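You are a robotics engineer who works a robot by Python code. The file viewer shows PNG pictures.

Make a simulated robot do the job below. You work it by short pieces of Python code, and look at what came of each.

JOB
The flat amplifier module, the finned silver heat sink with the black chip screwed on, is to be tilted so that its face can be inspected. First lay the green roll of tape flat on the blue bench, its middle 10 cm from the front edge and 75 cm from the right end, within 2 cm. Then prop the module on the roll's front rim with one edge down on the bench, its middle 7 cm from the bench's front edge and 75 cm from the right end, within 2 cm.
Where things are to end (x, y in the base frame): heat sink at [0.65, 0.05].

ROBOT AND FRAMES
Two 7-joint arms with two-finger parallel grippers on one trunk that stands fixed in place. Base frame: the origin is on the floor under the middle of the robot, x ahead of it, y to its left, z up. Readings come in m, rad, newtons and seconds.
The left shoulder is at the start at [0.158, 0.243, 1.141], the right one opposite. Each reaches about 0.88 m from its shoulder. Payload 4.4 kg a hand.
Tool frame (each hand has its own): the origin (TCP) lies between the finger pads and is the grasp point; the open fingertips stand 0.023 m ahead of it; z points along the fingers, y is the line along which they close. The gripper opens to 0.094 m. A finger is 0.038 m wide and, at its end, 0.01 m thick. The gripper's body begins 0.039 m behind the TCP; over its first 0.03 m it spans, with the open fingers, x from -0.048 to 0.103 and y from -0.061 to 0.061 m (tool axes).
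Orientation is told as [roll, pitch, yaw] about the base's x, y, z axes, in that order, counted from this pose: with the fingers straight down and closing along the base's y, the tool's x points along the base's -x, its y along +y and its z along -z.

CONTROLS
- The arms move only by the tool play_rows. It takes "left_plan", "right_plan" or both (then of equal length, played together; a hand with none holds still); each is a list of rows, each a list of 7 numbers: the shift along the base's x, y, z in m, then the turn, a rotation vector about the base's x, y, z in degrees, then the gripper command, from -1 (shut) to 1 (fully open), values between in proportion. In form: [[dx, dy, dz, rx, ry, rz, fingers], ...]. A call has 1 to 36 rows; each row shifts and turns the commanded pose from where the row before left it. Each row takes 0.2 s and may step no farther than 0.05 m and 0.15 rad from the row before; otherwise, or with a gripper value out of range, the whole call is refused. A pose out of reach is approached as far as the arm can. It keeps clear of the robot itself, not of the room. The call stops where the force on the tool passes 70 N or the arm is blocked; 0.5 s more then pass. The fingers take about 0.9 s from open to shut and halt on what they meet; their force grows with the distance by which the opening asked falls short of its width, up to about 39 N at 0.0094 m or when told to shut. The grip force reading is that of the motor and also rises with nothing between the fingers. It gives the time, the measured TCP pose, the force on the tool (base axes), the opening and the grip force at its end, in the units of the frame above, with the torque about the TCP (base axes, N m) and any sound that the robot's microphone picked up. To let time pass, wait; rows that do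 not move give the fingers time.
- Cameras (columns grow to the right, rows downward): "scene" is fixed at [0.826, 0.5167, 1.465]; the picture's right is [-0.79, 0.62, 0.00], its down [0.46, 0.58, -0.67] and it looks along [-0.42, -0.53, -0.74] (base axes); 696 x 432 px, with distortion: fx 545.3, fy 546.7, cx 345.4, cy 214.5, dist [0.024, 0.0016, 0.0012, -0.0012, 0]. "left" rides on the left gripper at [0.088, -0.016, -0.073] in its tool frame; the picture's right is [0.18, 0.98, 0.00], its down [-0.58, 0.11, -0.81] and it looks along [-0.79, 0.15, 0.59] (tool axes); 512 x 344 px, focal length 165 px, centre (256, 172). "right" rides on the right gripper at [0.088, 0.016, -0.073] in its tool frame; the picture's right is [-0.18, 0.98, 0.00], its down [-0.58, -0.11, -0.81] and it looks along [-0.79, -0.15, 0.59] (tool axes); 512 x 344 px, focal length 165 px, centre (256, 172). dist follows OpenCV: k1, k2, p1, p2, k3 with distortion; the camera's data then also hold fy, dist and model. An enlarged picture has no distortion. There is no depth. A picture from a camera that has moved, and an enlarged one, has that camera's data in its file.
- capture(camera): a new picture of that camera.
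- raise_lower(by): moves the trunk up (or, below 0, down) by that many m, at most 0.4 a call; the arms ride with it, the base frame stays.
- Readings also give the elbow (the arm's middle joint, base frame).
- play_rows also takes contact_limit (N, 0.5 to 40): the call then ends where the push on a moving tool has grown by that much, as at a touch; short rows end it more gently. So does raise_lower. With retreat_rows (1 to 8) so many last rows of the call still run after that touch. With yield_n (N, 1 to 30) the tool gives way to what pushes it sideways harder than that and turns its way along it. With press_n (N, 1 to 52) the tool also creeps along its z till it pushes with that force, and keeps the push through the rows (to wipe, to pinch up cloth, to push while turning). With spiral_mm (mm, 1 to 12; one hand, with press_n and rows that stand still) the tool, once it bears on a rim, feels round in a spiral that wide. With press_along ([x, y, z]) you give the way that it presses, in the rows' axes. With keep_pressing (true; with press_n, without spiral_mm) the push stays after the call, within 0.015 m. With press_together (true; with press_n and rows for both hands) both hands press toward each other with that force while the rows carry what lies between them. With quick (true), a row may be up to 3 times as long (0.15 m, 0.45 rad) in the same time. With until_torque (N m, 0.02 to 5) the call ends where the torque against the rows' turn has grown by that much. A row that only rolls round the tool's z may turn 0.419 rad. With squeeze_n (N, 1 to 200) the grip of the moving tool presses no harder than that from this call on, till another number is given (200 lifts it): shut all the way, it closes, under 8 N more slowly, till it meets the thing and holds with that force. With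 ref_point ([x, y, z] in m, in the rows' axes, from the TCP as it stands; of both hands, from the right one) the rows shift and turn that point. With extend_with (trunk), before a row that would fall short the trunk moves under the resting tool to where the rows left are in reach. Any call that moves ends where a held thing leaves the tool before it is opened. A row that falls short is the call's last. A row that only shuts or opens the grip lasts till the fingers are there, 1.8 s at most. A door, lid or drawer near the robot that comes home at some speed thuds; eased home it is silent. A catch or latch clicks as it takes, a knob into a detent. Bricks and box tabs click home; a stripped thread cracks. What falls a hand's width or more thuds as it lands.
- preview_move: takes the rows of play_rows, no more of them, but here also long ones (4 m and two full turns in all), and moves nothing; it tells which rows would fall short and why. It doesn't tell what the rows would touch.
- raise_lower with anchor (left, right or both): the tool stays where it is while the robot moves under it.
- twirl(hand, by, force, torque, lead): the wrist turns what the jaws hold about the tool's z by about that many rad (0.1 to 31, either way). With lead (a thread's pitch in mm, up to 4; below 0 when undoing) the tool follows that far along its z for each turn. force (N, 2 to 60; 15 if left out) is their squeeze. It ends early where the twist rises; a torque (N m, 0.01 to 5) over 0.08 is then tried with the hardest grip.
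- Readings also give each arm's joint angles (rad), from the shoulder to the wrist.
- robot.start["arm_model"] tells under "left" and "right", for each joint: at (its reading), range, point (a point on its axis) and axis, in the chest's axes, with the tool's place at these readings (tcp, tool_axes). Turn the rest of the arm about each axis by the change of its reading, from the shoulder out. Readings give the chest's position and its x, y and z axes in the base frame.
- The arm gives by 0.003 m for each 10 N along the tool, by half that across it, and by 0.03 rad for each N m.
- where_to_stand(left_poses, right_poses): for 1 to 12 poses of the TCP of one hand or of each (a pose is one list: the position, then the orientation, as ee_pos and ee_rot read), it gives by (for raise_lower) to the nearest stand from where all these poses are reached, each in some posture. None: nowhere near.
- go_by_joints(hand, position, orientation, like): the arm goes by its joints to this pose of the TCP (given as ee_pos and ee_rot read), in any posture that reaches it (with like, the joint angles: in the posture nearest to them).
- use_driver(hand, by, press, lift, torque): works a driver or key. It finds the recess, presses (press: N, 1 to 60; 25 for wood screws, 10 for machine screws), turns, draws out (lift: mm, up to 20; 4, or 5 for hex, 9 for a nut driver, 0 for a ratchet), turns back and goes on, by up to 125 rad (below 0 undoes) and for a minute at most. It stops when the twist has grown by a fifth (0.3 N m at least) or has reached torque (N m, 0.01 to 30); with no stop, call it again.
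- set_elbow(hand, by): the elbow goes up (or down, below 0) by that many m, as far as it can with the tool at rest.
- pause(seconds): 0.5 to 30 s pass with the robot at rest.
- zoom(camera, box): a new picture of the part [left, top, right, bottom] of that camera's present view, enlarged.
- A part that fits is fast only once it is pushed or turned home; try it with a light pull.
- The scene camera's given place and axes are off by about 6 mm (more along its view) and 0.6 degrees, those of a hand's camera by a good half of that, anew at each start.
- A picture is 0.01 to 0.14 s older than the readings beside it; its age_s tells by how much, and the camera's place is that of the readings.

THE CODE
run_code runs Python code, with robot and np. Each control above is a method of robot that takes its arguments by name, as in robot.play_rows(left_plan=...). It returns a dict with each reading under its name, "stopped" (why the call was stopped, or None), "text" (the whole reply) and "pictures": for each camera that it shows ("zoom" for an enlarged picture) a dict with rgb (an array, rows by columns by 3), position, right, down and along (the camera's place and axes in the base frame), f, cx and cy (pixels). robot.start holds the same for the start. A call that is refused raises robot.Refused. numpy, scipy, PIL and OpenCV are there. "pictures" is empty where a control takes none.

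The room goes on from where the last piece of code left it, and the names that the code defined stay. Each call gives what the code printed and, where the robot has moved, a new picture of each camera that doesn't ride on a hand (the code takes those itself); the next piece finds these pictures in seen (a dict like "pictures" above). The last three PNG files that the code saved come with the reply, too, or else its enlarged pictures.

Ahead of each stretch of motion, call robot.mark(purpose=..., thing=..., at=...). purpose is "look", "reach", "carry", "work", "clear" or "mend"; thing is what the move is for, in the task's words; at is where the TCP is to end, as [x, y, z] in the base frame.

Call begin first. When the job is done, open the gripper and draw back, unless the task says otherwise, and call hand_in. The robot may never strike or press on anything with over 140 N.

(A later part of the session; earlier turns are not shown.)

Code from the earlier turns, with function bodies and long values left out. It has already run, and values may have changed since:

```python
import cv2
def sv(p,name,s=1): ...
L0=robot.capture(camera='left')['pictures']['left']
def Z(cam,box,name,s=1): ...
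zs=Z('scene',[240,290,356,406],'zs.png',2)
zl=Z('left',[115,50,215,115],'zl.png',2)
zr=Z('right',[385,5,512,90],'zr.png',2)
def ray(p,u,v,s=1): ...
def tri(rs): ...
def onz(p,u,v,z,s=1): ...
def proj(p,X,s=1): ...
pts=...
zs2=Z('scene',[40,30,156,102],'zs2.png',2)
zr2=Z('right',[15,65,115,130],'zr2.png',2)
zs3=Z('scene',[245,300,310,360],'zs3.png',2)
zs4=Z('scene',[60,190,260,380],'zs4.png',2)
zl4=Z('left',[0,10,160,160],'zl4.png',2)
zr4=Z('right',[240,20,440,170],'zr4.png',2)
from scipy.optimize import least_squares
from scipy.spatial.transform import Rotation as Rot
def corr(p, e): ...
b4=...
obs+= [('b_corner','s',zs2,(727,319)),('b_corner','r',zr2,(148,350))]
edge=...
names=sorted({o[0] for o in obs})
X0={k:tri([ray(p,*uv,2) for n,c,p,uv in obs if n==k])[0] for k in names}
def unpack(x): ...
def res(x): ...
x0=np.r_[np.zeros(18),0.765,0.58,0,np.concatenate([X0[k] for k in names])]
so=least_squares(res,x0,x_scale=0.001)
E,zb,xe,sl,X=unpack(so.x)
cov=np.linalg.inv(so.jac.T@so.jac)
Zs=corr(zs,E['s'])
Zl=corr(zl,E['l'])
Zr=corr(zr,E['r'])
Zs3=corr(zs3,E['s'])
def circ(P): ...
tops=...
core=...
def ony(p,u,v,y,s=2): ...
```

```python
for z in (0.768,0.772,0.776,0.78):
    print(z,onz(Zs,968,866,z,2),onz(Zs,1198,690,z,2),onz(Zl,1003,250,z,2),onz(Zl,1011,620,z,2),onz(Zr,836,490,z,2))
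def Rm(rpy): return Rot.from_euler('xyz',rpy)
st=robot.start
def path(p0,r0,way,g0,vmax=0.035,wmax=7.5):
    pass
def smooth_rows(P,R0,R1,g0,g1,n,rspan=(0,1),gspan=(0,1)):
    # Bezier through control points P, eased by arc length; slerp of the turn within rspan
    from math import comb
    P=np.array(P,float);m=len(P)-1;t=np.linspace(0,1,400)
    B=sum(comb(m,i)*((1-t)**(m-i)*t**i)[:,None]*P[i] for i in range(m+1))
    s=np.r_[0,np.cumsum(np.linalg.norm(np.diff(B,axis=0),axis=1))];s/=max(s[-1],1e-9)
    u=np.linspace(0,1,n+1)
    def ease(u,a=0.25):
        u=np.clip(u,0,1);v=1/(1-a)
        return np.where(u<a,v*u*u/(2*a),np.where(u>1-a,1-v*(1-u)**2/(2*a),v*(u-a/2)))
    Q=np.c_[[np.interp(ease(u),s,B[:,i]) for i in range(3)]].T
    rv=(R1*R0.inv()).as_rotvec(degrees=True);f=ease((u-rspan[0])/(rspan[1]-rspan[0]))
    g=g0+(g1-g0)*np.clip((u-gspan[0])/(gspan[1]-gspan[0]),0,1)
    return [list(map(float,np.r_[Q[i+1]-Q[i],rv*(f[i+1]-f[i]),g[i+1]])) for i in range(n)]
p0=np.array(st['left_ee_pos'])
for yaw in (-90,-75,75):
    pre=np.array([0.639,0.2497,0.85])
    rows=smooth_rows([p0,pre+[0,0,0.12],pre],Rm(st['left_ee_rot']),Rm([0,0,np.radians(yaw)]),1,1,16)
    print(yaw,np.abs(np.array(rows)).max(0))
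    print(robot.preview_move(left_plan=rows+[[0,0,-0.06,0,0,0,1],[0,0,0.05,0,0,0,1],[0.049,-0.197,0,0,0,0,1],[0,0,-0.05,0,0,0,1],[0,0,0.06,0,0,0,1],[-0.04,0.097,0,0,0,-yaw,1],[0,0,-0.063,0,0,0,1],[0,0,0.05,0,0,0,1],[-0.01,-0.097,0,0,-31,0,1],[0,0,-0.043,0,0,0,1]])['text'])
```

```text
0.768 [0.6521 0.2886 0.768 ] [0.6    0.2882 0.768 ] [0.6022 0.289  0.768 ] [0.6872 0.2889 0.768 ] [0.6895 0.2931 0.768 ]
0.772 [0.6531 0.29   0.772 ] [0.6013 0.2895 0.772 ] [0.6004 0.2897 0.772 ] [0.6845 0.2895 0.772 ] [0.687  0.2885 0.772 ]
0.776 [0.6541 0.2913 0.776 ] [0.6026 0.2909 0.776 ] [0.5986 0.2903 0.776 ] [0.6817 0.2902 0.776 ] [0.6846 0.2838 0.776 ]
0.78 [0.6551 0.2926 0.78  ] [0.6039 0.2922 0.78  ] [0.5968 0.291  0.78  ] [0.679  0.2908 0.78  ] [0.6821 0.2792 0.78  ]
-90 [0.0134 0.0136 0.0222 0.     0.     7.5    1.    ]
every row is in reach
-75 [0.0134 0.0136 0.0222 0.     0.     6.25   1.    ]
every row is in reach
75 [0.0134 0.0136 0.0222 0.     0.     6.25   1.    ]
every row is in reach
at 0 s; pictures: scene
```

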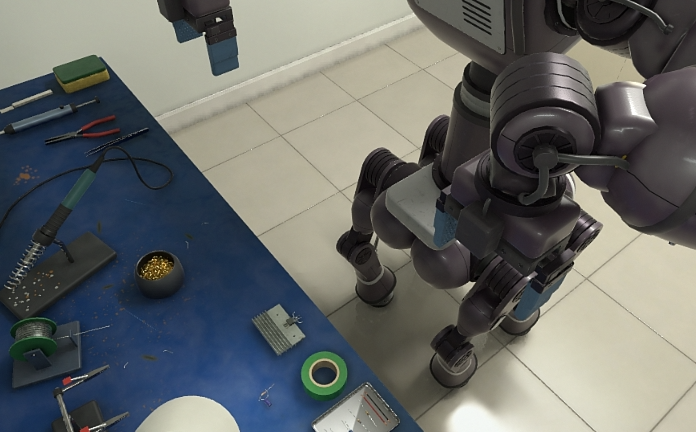

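```python
cmdP=np.array(st['left_ee_pos']);cmdR=Rm(st['left_ee_rot']);cmdG=1
def play(rows,**k):
    global cmdP,cmdR,cmdG,last
    r=robot.play_rows(left_plan=rows,**k);last=r
    for w in rows:
        cmdP=cmdP+np.array(w[:3]);cmdR=Rot.from_rotvec(w[3:6],degrees=True)*cmdR;cmdG=w[6]
    print('stopped',r['stopped'],'t',r['time'],'cmd',cmdP)
    print({k:r[k] for k in r if k.startswith('left_')})
    ex=[l for l in r['text'].split('\n') if not l.startswith(('left_','right_','time','chest','trunk'))]
    print(ex)
    return r
yawR=np.radians(-80)
robot.mark(purpose='reach',thing='green roll of tape',at=[0.639,0.2497,0.790])
pre=np.array([0.639,0.2497,0.845])
r=play(smooth_rows([cmdP,pre+[0,0,0.12],pre],cmdR,Rm([0,0,yawR]),1,1,13))
L1=robot.capture(camera='left')['pictures']['left'];sv(L1,'L1.png',2)
zl5=Z('left',[120,10,380,185],'zl5.png',2)
zs5=Z('scene',[235,260,415,420],'zs5.png',2)
```

```text
stopped None t 3.0 cmd [0.639  0.2497 0.845 ]
{'left_ee_pos': [0.6378, 0.2488, 0.8461], 'left_ee_rot': [-0.006, 0.0, -1.394], 'left_contact_force': [-0.3, -0.4, 0.4], 'left_ft_torque': [-0.05, 0.03, 0.0], 'left_finger_gap': 0.0941, 'left_grip_force': 0.1, 'left_joint angles': [1.121, 1.063, -0.85, 1.808, 1.237, -1.564, -0.487], 'left_elbow': [0.4021, 0.503, 1.0219]}
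["left joints allow a turn about the tool's z of: [2.443, -3.665]"]
zl5.png (344, 512, 3) {'position': array([0.6067, 0.3327, 0.918 ]), 'right': array([ 0.9352,  0.3543, -0.0038]), 'down': array([ 0.2127, -0.5529,  0.8056]), 'along': array([ 0.2833, -0.7542, -0.5923]), 'f': 325.1, 'cx': 267.8, 'cy': 318.4, 'age_s': 0.032}
zs5.png (434, 696, 3) {'position': array([0.826 , 0.5167, 1.465 ]), 'right': array([-0.7858,  0.6184,  0.    ]), 'down': array([ 0.4584,  0.5825, -0.6712]), 'along': array([-0.4151, -0.5274, -0.7413]), 'f': 1491.5, 'cx': 403.3, 'cy': -123.8, 'age_s': 0.029}
at 3 s; pictures: scene, L1.png, zl5.png, zs5.png
```

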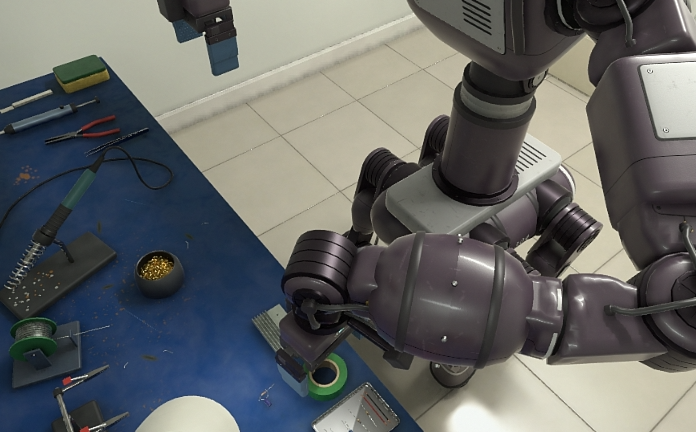

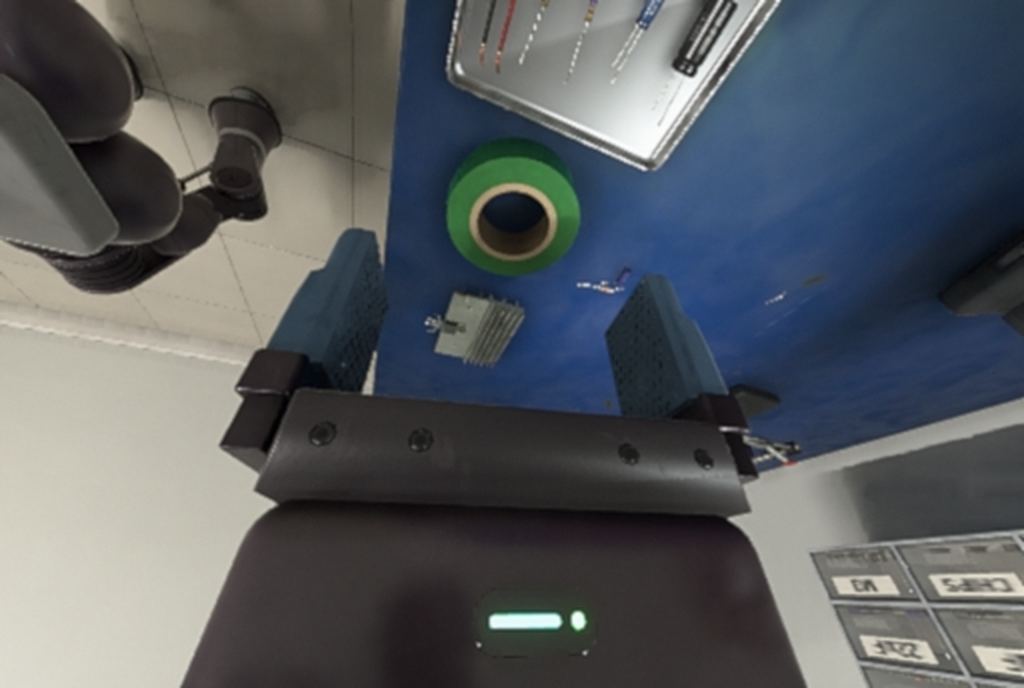

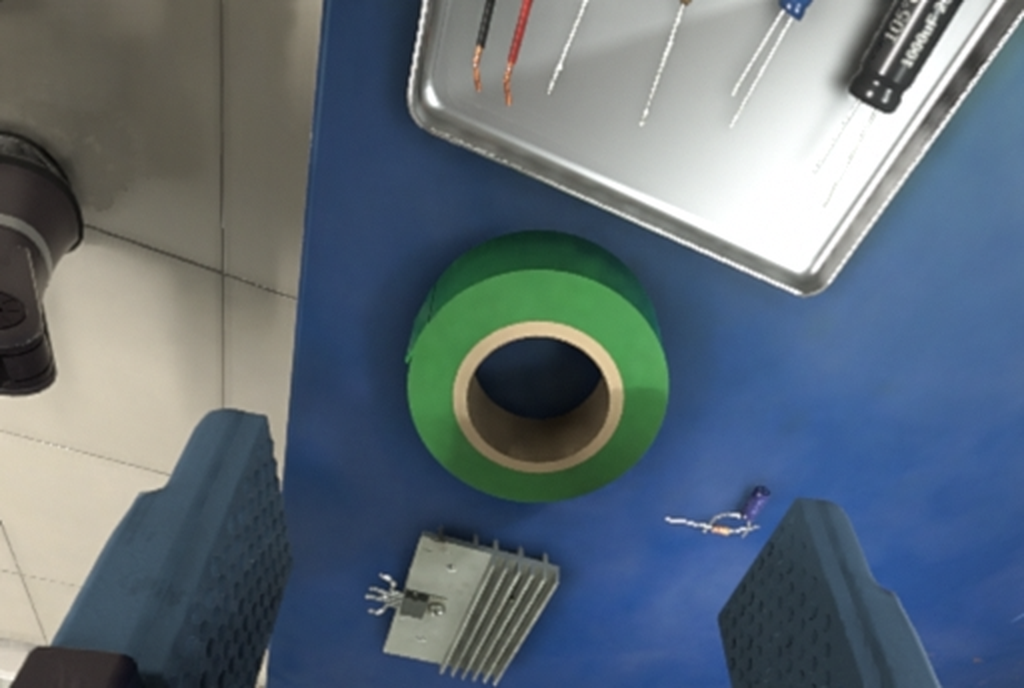

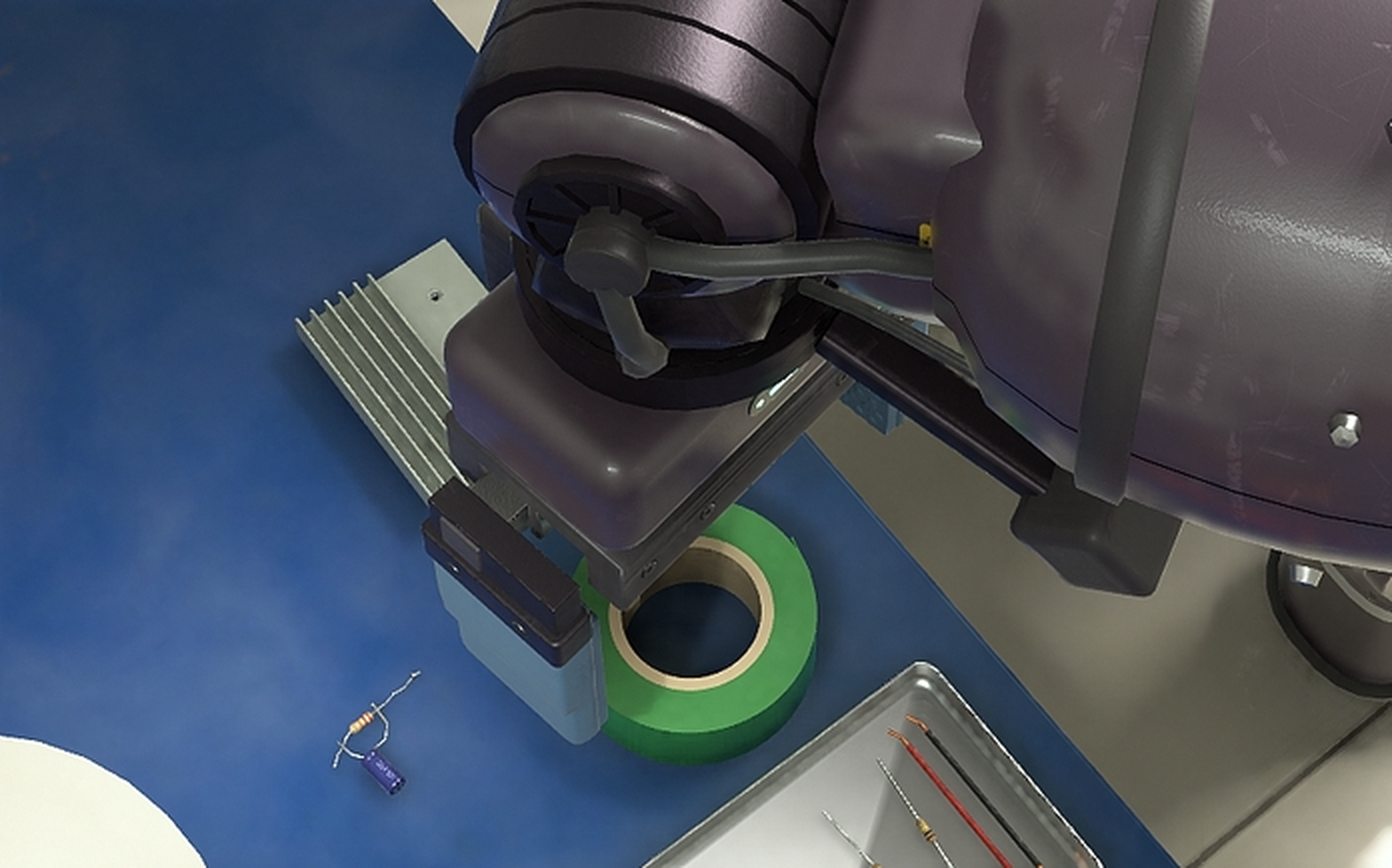

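```python
for k,uv in {'A':(384,652),'B':(421,535),'h1':(422,639),'h2':(451,567),'bf+':(559,579),'bf-':(496,684),'ff-':(441,670),'wire':(667,519)}.items(): obs.append((k,'l',zl5,uv))
obs+=[('t1','l',zl5,(478,91)),('t1','s',zs,(1190,763)),('t2','l',zl5,(509,105)),('t2','s',zs,(1165,783)),('t3','l',zl5,(549,93)),('t3','s',zs,(1149,822))]
edge+=[('l',zl5,(323,0)),('l',zl5,(287,420))]
def BA():
    global names,E,zb,xe,sl,X,so
    names=sorted({o[0] for o in obs})
    X0={k:tri([ray(corr(p,E[c]),*uv,2) for n,c,p,uv in obs if n==k])[0] for k in names}
    x0=np.r_[E['s'],E['l'],E['r'],zb,xe,sl,np.concatenate([X0[k] for k in names])]
    so=least_squares(res,x0,x_scale=0.001)
    E,zb,xe,sl,X=unpack(so.x)
    print(E,zb,xe,sl,np.sqrt(np.mean(so.fun**2)),np.abs(so.fun).max())
    cov=np.linalg.inv(so.jac.T@so.jac);print(np.sqrt(np.diag(cov))[18:24])
    for k in names:
        if not k.startswith('b_') or k=='b_corner':print(k,X[k])
BA()
Z5=corr(zl5,E['l'])
print(circ([onz(Z5,*a,zb+0.019,2) for a in [(407,383),(538,269),(669,385),(538,502)]]),circ([onz(Z5,*a,zb+0.019,2) for a in [(453,396),(538,321),(624,396),(538,472)]]))
Zs=corr(zs,E['s']);print(circ([onz(Zs,*a,zb+0.019,2) for a in tops['s'][1]]))
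```

```text
{'s': array([-0.0077,  0.008 , -0.0111,  0.0031,  0.0009, -0.0059]), 'l': array([ 0.0032, -0.0007,  0.004 ,  0.0003, -0.0016, -0.0039]), 'r': array([-0.0003, -0.0031, -0.0017,  0.0001,  0.0009,  0.0024])} 0.7616581504060939 0.5781612963476318 0.0013482006916062709 0.42595655840060126 1.5904772819401163
[0.0022 0.0008 0.0026 0.0007 0.0009 0.0022]
A [0.6233 0.1163 0.7684]
B [0.6233 0.1855 0.7688]
b_corner [ 0.5774 -0.6914  0.7616]
bf+ [0.6701 0.1857 0.7736]
bf- [0.6699 0.1164 0.7738]
ff+ [0.6475 0.1857 0.7741]
ff- [0.6472 0.1164 0.7736]
h1 [0.6352 0.1301 0.7692]
h2 [0.6355 0.1742 0.7692]
leg1 [0.6139 0.1442 0.7718]
leg5 [0.6143 0.1646 0.7718]
screw [0.6362 0.1532 0.7722]
t1 [0.6082 0.2982 0.7646]
t2 [0.6143 0.2984 0.7652]
t3 [0.6208 0.3024 0.7647]
wire [0.6964 0.215  0.7632]
(array([0.6383, 0.2501]), np.float64(0.03106750997033244), np.float64(9.229258567020515e-05)) (array([0.6385, 0.2501]), np.float64(0.020444503966755987), np.float64(5.321708417762033e-05))
(array([0.6379, 0.2503]), np.float64(0.030888889997518876), np.float64(8.206269203569162e-05))
at 3 s; pictures: none, as the robot has not moved
```

```python
tg=np.array([0.6387,0.2505,0.789])
robot.mark(purpose='reach',thing='green roll of tape',at=list(map(float,tg)))
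rows=smooth_rows([cmdP,tg],cmdR,cmdR,1,0.7,5)+[[0,0,0,0,0,0,-1]]
r=play(rows,squeeze_n=15)
zl6=Z('left',[120,50,380,225],'zl6.png',2)
```

```text
stopped None t 9.1 cmd [0.6387 0.2505 0.789 ]
{'left_ee_pos': [0.6377, 0.25, 0.8021], 'left_ee_rot': [-0.007, -0.004, -1.394], 'left_contact_force': [-1.9, 0.6, 24.5], 'left_ft_torque': [-0.05, 0.74, 0.06], 'left_finger_gap': 0.0461, 'left_grip_force': 14.6, 'left_joint angles': [1.075, 1.018, -0.881, 1.742, 1.182, -1.499, -0.522], 'left_elbow': [0.4004, 0.4971, 1.002]}
["left joints allow a turn about the tool's z of: [2.443, -4.014]"]
zl6.png (344, 512, 3) {'position': array([0.6077, 0.3334, 0.8741]), 'right': array([ 0.9354,  0.3535, -0.0093]), 'down': array([ 0.2157, -0.5495,  0.8072]), 'along': array([ 0.2803, -0.757 , -0.5903]), 'f': 325.1, 'cx': 267.8, 'cy': 239.8, 'age_s': 0.055}
at 9 s; pictures: scene, zl6.png
```

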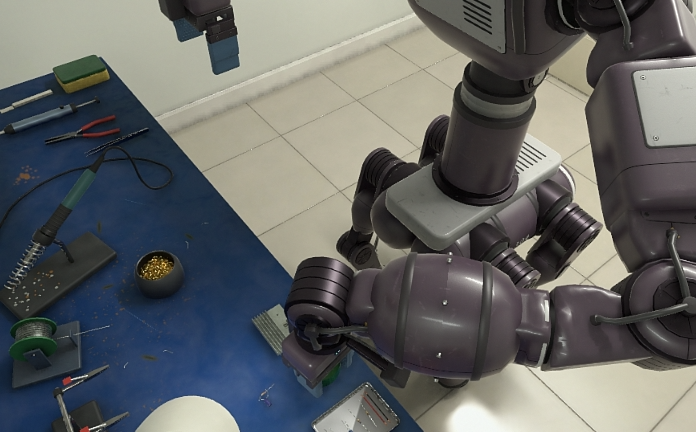

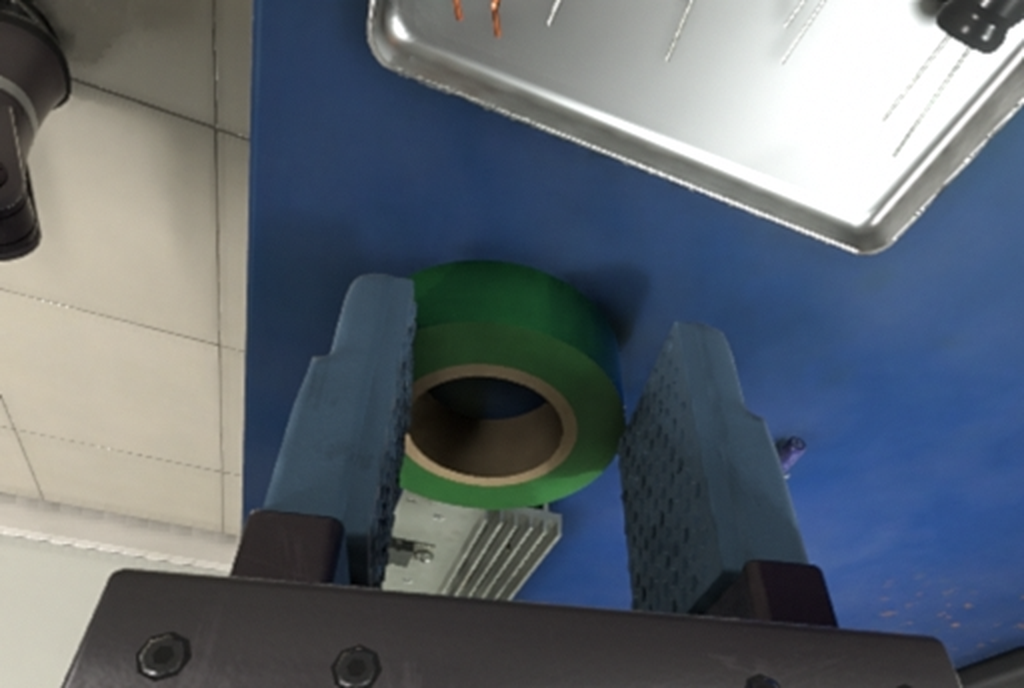

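```python
Z6=corr(zl6,E['l'])
print(circ([onz(Z6,*a,zb+0.019,2) for a in [(485,321),(623,415),(495,508),(420,331),(580,489),(403,488)]]),circ([onz(Z6,*a,zb+0.019,2) for a in [(485,364),(577,425),(492,485),(415,385),(410,455)]]))
print('module bf+',onz(Z6,562,531,0.7736,2),'tray wire',onz(Z6,498,37,0.7652,2))
zr6=Z('right',[385,0,512,85],'zr6.png',2)
zs6=Z('scene',[235,290,415,420],'zs6.png',2)
print(last['text'])
```

```text
(array([0.634, 0.23 ]), np.float64(0.030821533601995084), np.float64(0.0002916848815390391)) (array([0.6343, 0.23  ]), np.float64(0.020235726733728216), np.float64(0.00014904119321264826))
module bf+ [0.6703 0.187  0.7736] tray wire [0.6142 0.2989 0.7652]
zr6.png (344, 512, 3) {'position': array([ 0.4646, -0.1283,  1.1286]), 'right': array([0.1834, 0.9831, 0.0002]), 'down': array([ 0.5794, -0.1083,  0.8079]), 'along': array([ 0.7941, -0.148 , -0.5894]), 'f': 666.7, 'cx': -520.1, 'cy': 693.4, 'age_s': 0.045}
zs6.png (434, 696, 3) {'position': array([0.826 , 0.5167, 1.465 ]), 'right': array([-0.7858,  0.6184,  0.    ]), 'down': array([ 0.4584,  0.5825, -0.6712]), 'along': array([-0.4151, -0.5274, -0.7413]), 'f': 1837.5, 'cx': 416.3, 'cy': -253.3, 'age_s': 0.039}
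time: 9.1
left_ee_pos: [0.6377, 0.25, 0.8021]
left_ee_rot: [-0.007, -0.004, -1.394]
left_contact_force: [-1.9, 0.6, 24.5]
left_ft_torque: [-0.05, 0.74, 0.06]
left_finger_gap: 0.0461
left_grip_force: 14.6
left_joint angles: [1.075, 1.018, -0.881, 1.742, 1.182, -1.499, -0.522]
left_elbow: [0.4004, 0.4971, 1.002]
right_ee_pos: [0.5513, -0.1443, 1.0586]
right_ee_rot: [0.0, -0.002, 0.0]
right_contact_force: [0.0, -0.9, -0.2]
right_ft_torque: [0.0, 0.02, -0.03]
right_finger_gap: 0.0939
right_grip_force: 0.0
right_joint angles: [1.454, 0.997, -0.712, 2.135, 1.595, -1.934, 1.405]
right_elbow: [0.4682, -0.4582, 1.0953]
left joints allow a turn about the tool's z of: [2.443, -4.014]
trunk travel left (down, up): [-0.154, 0.234]
chest position: [0.1196, -0.0008, 1.1477]
chest axes: [[0.9368, 0.0002, -0.3498], [0.0, 1.0, 0.0006], [0.3498, -0.0005, 0.9368]]
at 11 s; pictures: zr6.png, zs6.png
```

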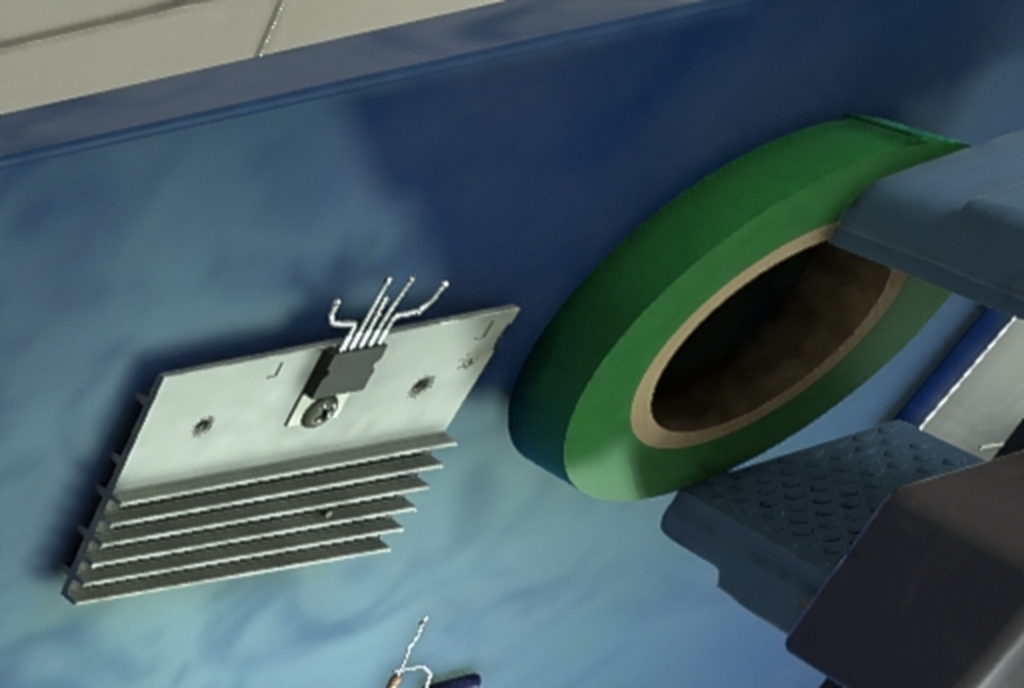

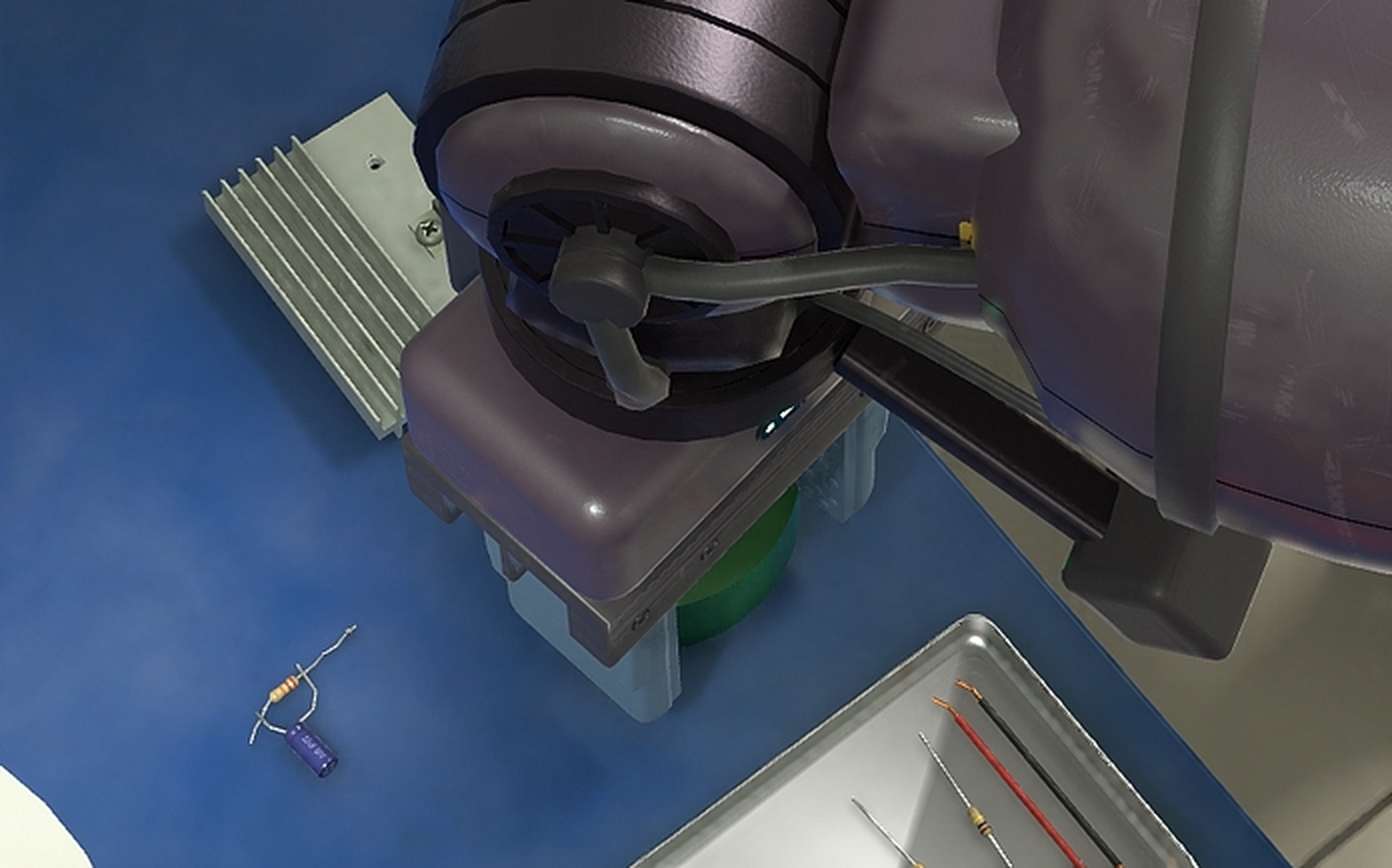

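```python
robot.mark(purpose='mend',thing='green roll of tape',at=[0.6345,0.2303,0.820])
d=np.array([0.6347,0.2304,0])-cmdP*[1,1,0]
rows=[[0,0,0.010,0,0,0,-1],[0,0,0.012,0,0,0,1],[d[0]*.25,d[1]*.25,0.007,0,0,0,1],[d[0]*.45,d[1]*.45,0.002,0,0,0,1],[d[0]*.3,d[1]*.3,0,0,0,0,1]]
r=play(rows)
zl7=Z('left',[120,30,380,205],'zl7.png',2)
```

```text
stopped None t 13.4 cmd [0.6347 0.2304 0.82  ]
{'left_ee_pos': [0.6353, 0.2316, 0.8198], 'left_ee_rot': [0.001, 0.0, -1.399], 'left_contact_force': [1.3, 0.4, -0.1], 'left_ft_torque': [-0.02, 0.0, -0.02], 'left_finger_gap': 0.0939, 'left_grip_force': 0.0, 'left_joint angles': [1.103, 1.009, -0.876, 1.794, 1.18, -1.543, -0.466], 'left_elbow': [0.4056, 0.4919, 1.0025]}
["left joints allow a turn about the tool's z of: [2.618, -3.84]"]
zl7.png (344, 512, 3) {'position': array([0.6035, 0.3133, 0.8917]), 'right': array([0.9364, 0.3509, 0.0008]), 'down': array([ 0.2063, -0.5523,  0.8078]), 'along': array([ 0.2838, -0.7562, -0.5896]), 'f': 325.1, 'cx': 267.8, 'cy': 279.1, 'age_s': 0.046}
at 13 s; pictures: scene, zl7.png
```

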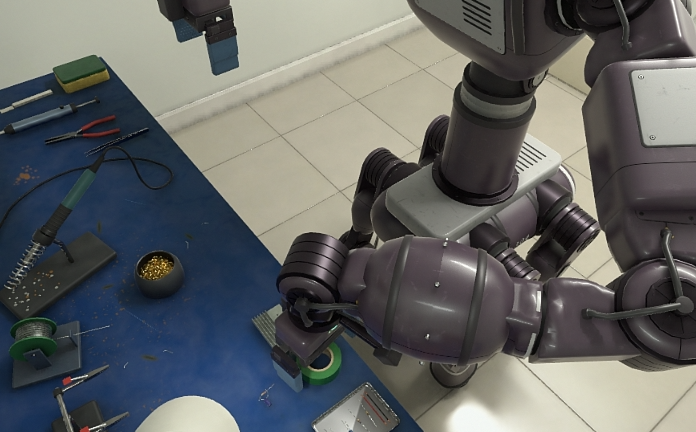

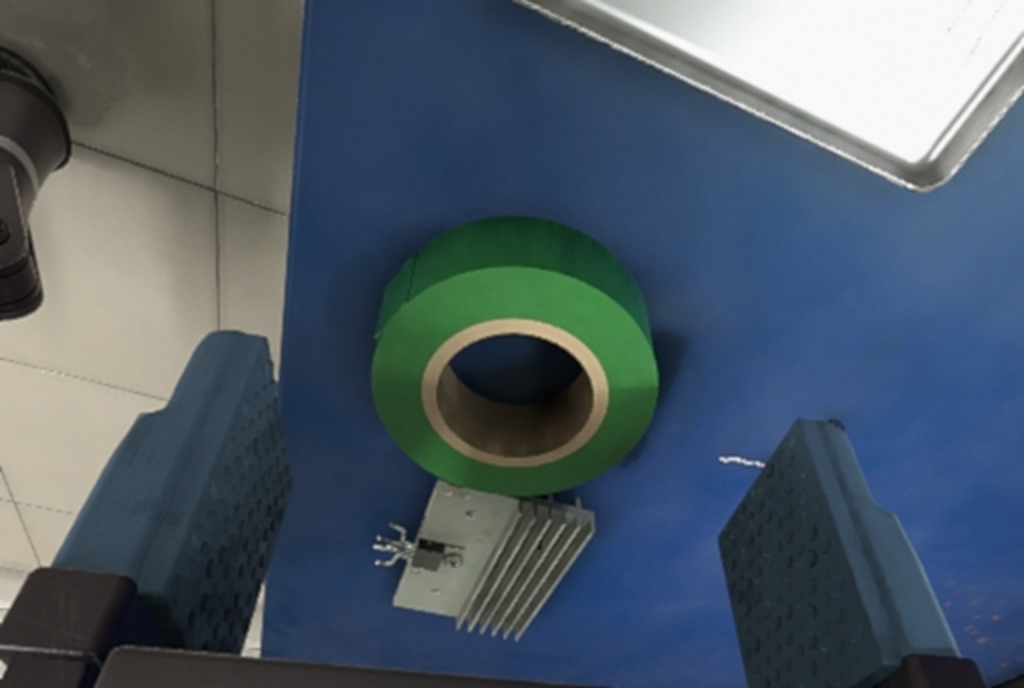

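```python
Z7=corr(zl7,E['l'])
c,rr,_=circ([onz(Z7,*a,zb+0.019,2) for a in [(371,378),(515,266),(659,380),(520,497)]]);print(c,rr)
robot.mark(purpose='mend',thing='green roll of tape',at=[float(c[0]),float(c[1]),0.789])
r=play([[0,0,-0.0155,0,0,0,1]]*2,contact_limit=6)
def green_centroid(p):
    a=np.asarray(p['rgb']).astype(int);m=(a[...,1]>a[...,0]+15)&(a[...,1]>a[...,2]+10)
    n,lab,stt,cen=cv2.connectedComponentsWithStats(m.astype(np.uint8));i=1+np.argmax(stt[1:,4]);return cen[i]
Lp=robot.capture(camera='left')['pictures']['left']
gc=onz(corr(Lp,E['l']),*green_centroid(Lp),zb+0.012);print(gc)
if r['stopped'] is None and abs(r['left_ee_pos'][2]-0.789)<0.003 and np.linalg.norm(gc[:2]-c)<0.016:
    r=play([[0,0,0,0,0,0,-1]],squeeze_n=15)
zl8=Z('left',[120,50,380,225],'zl8.png',2)
```

```text
[0.6314 0.2272] 0.03112303613701841
stopped None t 15.7 cmd [0.6347 0.2304 0.789 ]
{'left_ee_pos': [0.6356, 0.2302, 0.7893], 'left_ee_rot': [0.001, -0.001, -1.399], 'left_contact_force': [-1.0, -0.2, -0.5], 'left_ft_torque': [0.01, 0.06, 0.01], 'left_finger_gap': 0.0939, 'left_grip_force': 0.1, 'left_joint angles': [1.087, 0.986, -0.92, 1.752, 1.147, -1.485, -0.475], 'left_elbow': [0.4058, 0.4842, 0.9955]}
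["left joints allow a turn about the tool's z of: [2.618, -3.84]"]
[0.6267 0.2403 0.7737]
stopped None t 18.1 cmd [0.6347 0.2304 0.789 ]
{'left_ee_pos': [0.636, 0.2307, 0.7893], 'left_ee_rot': [0.001, -0.001, -1.399], 'left_contact_force': [0.7, -0.3, -0.2], 'left_mean force': [0.06, 0.1, -0.13], 'left_ft_torque': [0.0, -0.02, -0.01], 'left_finger_gap': 0.0603, 'left_grip_force': 15.2, 'left_joint angles': [1.087, 0.986, -0.918, 1.752, 1.147, -1.485, -0.476], 'left_elbow': [0.4058, 0.4842, 0.9955]}
["left joints allow a turn about the tool's z of: [2.618, -3.84]"]
zl8.png (344, 512, 3) {'position': array([0.6032, 0.3129, 0.8617]), 'right': array([0.937 , 0.3494, 0.0023]), 'down': array([ 0.2047, -0.5544,  0.8067]), 'along': array([ 0.2832, -0.7554, -0.5909]), 'f': 325.1, 'cx': 267.8, 'cy': 239.8, 'age_s': 0.046}
at 18 s; pictures: scene, zl8.png
```

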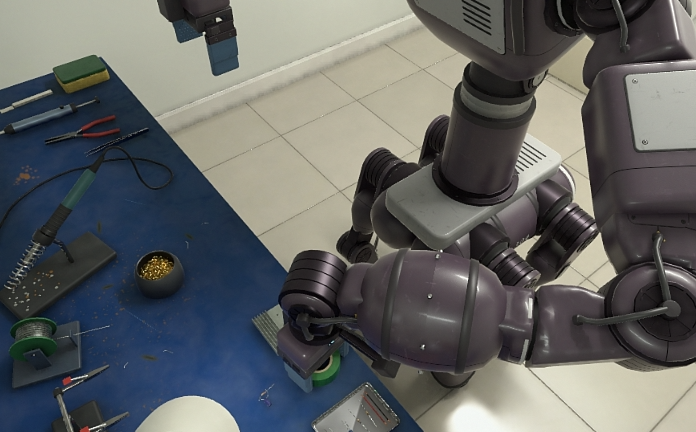

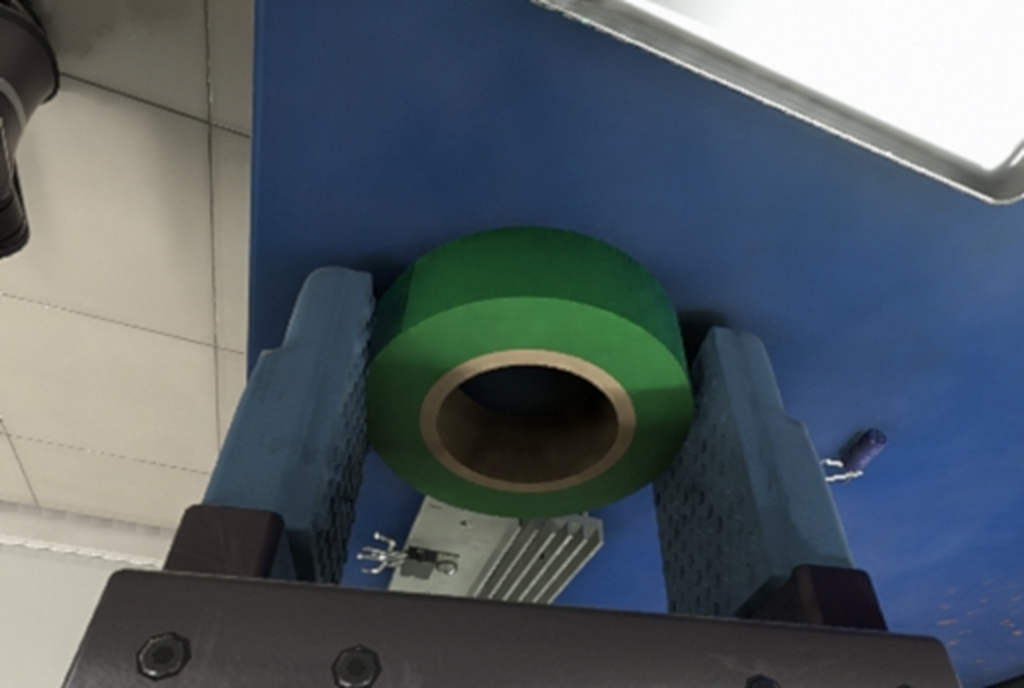

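```python
Z8=corr(zl8,E['l'])
c,rr,_=circ([onz(Z8,*a,zb+0.019,2) for a in [(419,418),(527,349),(636,421),(528,493)]]);off=c-np.array(last['left_ee_pos'][:2]);print(c,rr,off)
print('pot top',tri([ray(corr(zs4,E['s']),672,345,2),ray(corr(zl4,E['l']),322,487,2),ray(corr(zr4,E['r']),402,475,2)]))
tg=np.r_[np.array([0.686,0.052])-off,0.795]
robot.mark(purpose='carry',thing='green roll of tape',at=[float(tg[0]),float(tg[1]),0.789])
rows=smooth_rows([cmdP,cmdP+[0,0,0.07],cmdP+[0,0,0.06],tg+[0,0,0.05],tg+[0,0,0.05],tg],cmdR,cmdR,-1,-1,14)
r=play(rows)
if r['stopped'] is None and r['left_finger_gap']>0.055:
    r=play([[0,0,-0.002,0,0,0,-1]]*2+[[0,0,-0.001,0,0,0,-1]]*4,contact_limit=2.5)
zl9=Z('left',[120,50,380,225],'zl9.png',2)
zr9=Z('right',[320,20,460,114],'zr9.png',2)
```

```text
[0.6339 0.2271] 0.02077917595220859 [-0.0021 -0.0036]
pot top (array([ 0.7416, -0.0346,  0.801 ]), array([0.0006, 0.0007, 0.0004]))
stopped None t 21.2 cmd [0.6881 0.0556 0.795 ]
{'left_ee_pos': [0.6886, 0.0556, 0.795], 'left_ee_rot': [0.001, -0.001, -1.399], 'left_contact_force': [0.2, 0.8, -1.3], 'left_ft_torque': [0.02, -0.01, -0.01], 'left_finger_gap': 0.0603, 'left_grip_force': 14.4, 'left_joint angles': [1.316, 0.579, -1.0, 1.431, 1.077, -1.566, -0.375], 'left_elbow': [0.4842, 0.3394, 0.972]}
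["left joints allow a turn about the tool's z of: [2.618, -4.189]"]
stopped stopped in row 6 (left hand): the force on the tool changed by as much as was asked; the commanded pose now lies on the row's line, as far along as the tool got t 23.3 cmd [0.6881 0.0556 0.787 ]
{'left_ee_pos': [0.6883, 0.0565, 0.7892], 'left_ee_rot': [0.001, -0.001, -1.399], 'left_contact_force': [0.2, 0.2, 0.7], 'left_ft_torque': [-0.04, 0.02, -0.01], 'left_finger_gap': 0.0603, 'left_grip_force': 14.1, 'left_joint angles': [1.309, 0.574, -1.005, 1.421, 1.072, -1.557, -0.379], 'left_elbow': [0.4854, 0.3364, 0.971]}
["left joints allow a turn about the tool's z of: [2.618, -4.189]", "stopped in row 6 (left hand): the force on the tool changed by as much as was asked; the commanded pose now lies on the row's line, as far along as the tool got"]
zl9.png (344, 512, 3) {'position': array([0.656 , 0.139 , 0.8599]), 'right': array([0.9368, 0.35  , 0.0016]), 'down': array([ 0.2055, -0.554 ,  0.8067]), 'along': array([ 0.2832, -0.7554, -0.5909]), 'f': 325.1, 'cx': 267.8, 'cy': 239.8, 'age_s': 0.039}
zr9.png (344, 512, 3) {'position': array([ 0.4665, -0.1274,  1.1288]), 'right': array([0.1839, 0.9829, 0.0006]), 'down': array([ 0.5817, -0.1094,  0.806 ]), 'along': array([ 0.7923, -0.148 , -0.5919]), 'f': 604.8, 'cx': -234.1, 'cy': 556.0, 'age_s': 0.049}
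at 23 s; pictures: scene, zl9.png, zr9.png
```

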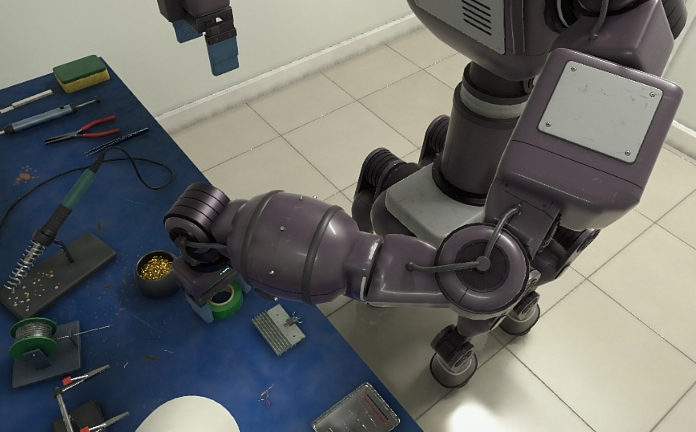

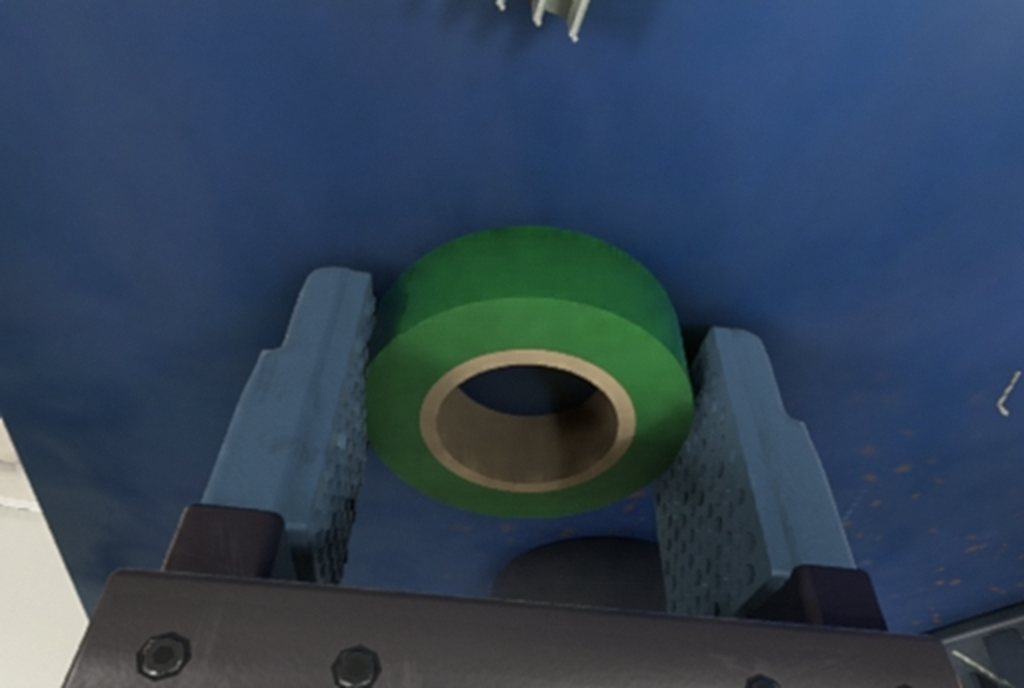

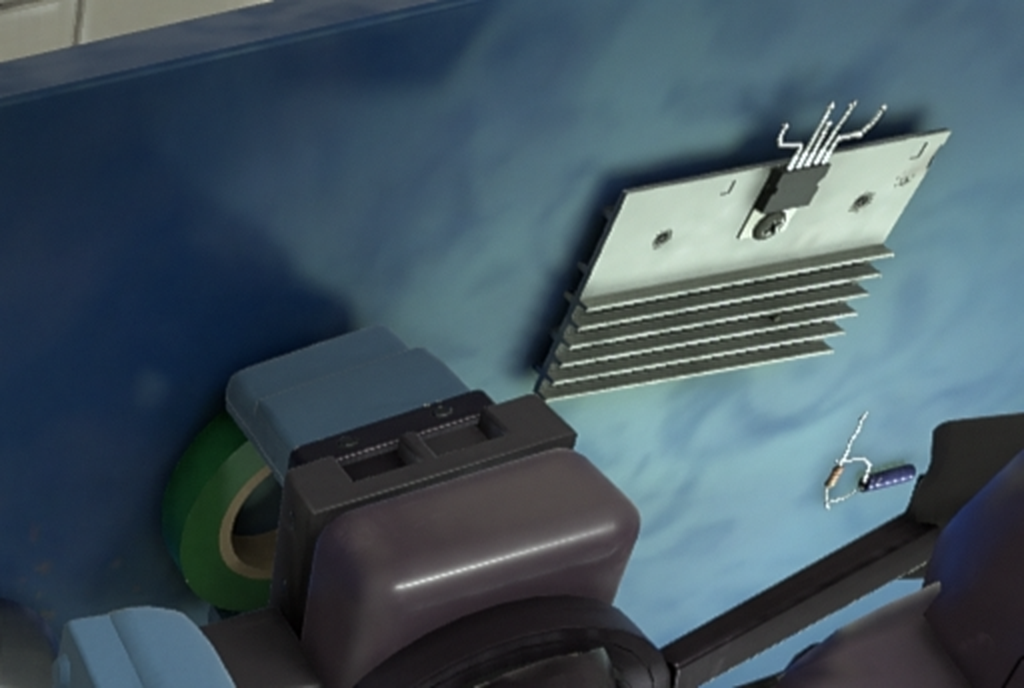

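```python
cmdP[2]=0.789
robot.mark(purpose='clear',thing='green roll of tape',at=[0.688,0.056,0.815])
r=play([[0,0,0,0,0,0,1]])
robot.mark(purpose='reach',thing='amplifier module',at=[0.650,0.151,0.787])
tg=np.array([0.650,0.151,0.822])
rows=smooth_rows([cmdP,cmdP+[0,0,0.07],cmdP+[0,0,0.07],tg+[0,0,0.03],tg],cmdR,Rm([0,0,0]),1,1,15,rspan=(0.14,1))
print(np.cumsum(np.array(rows),0)[:5])
r=play(rows)
zl10=Z('left',[120,30,380,205],'zl10.png',2)
zs10=Z('scene',[195,270,311,342],'zs10.png',2)
zr10=Z('right',[320,20,460,114],'zr10.png',2)
```

```text
stopped None t 24.2 cmd [0.6881 0.0556 0.789 ]
{'left_ee_pos': [0.6883, 0.0565, 0.7892], 'left_ee_rot': [0.001, -0.001, -1.399], 'left_contact_force': [-0.5, 0.2, -0.4], 'left_mean force': [-0.08, -0.17, 0.28], 'left_ft_torque': [-0.01, 0.05, 0.01], 'left_finger_gap': 0.094, 'left_grip_force': 0.0, 'left_joint angles': [1.309, 0.574, -1.005, 1.421, 1.07, -1.555, -0.379], 'left_elbow': [0.4854, 0.3364, 0.971]}
["left joints allow a turn about the tool's z of: [2.618, -4.189]"]
[[-0.      0.      0.0019  0.      0.      0.      1.    ]
 [-0.      0.      0.0076  0.      0.      0.      2.    ]
 [-0.      0.0001  0.0172  0.      0.      1.0384  3.    ]
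 [-0.0003  0.0008  0.0304  0.      0.      4.6279  4.    ]
 [-0.0014  0.0036  0.0444  0.      0.     10.7814  5.    ]]
stopped None t 27.5 cmd [0.65  0.151 0.822]
{'left_ee_pos': [0.6508, 0.1496, 0.8222], 'left_ee_rot': [-0.003, -0.001, -0.002], 'left_contact_force': [-0.1, 0.2, 0.3], 'left_ft_torque': [-0.01, -0.01, 0.02], 'left_finger_gap': 0.094, 'left_grip_force': 0.1, 'left_joint angles': [1.077, 0.721, -0.717, 1.707, 0.995, -1.747, 0.941], 'left_elbow': [0.4283, 0.4121, 0.9375]}
["left joints allow a turn about the tool's z of: [4.014, -2.269]"]
zl10.png (344, 512, 3) {'position': array([0.5608, 0.1342, 0.8927]), 'right': array([-0.1848,  0.9827, -0.0028]), 'down': array([0.5808, 0.1115, 0.8064]), 'along': array([ 0.7928,  0.1474, -0.5914]), 'f': 325.1, 'cx': 267.8, 'cy': 279.1, 'age_s': 0.025}
zs10.png (434, 696, 3) {'position': array([0.826 , 0.5167, 1.465 ]), 'right': array([-0.7858,  0.6184,  0.    ]), 'down': array([ 0.4584,  0.5825, -0.6712]), 'along': array([-0.4151, -0.5274, -0.7413]), 'f': 3283.7, 'cx': 902.4, 'cy': -331.0, 'age_s': 0.054}
zr10.png (344, 512, 3) {'position': array([ 0.4665, -0.1274,  1.1289]), 'right': array([0.1838, 0.983 , 0.0007]), 'down': array([ 0.5816, -0.1093,  0.8062]), 'along': array([ 0.7925, -0.1478, -0.5917]), 'f': 604.8, 'cx': -234.1, 'cy': 556.0, 'age_s': 0.035}
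at 28 s; pictures: scene, zl10.png, zs10.png, zr10.png
```

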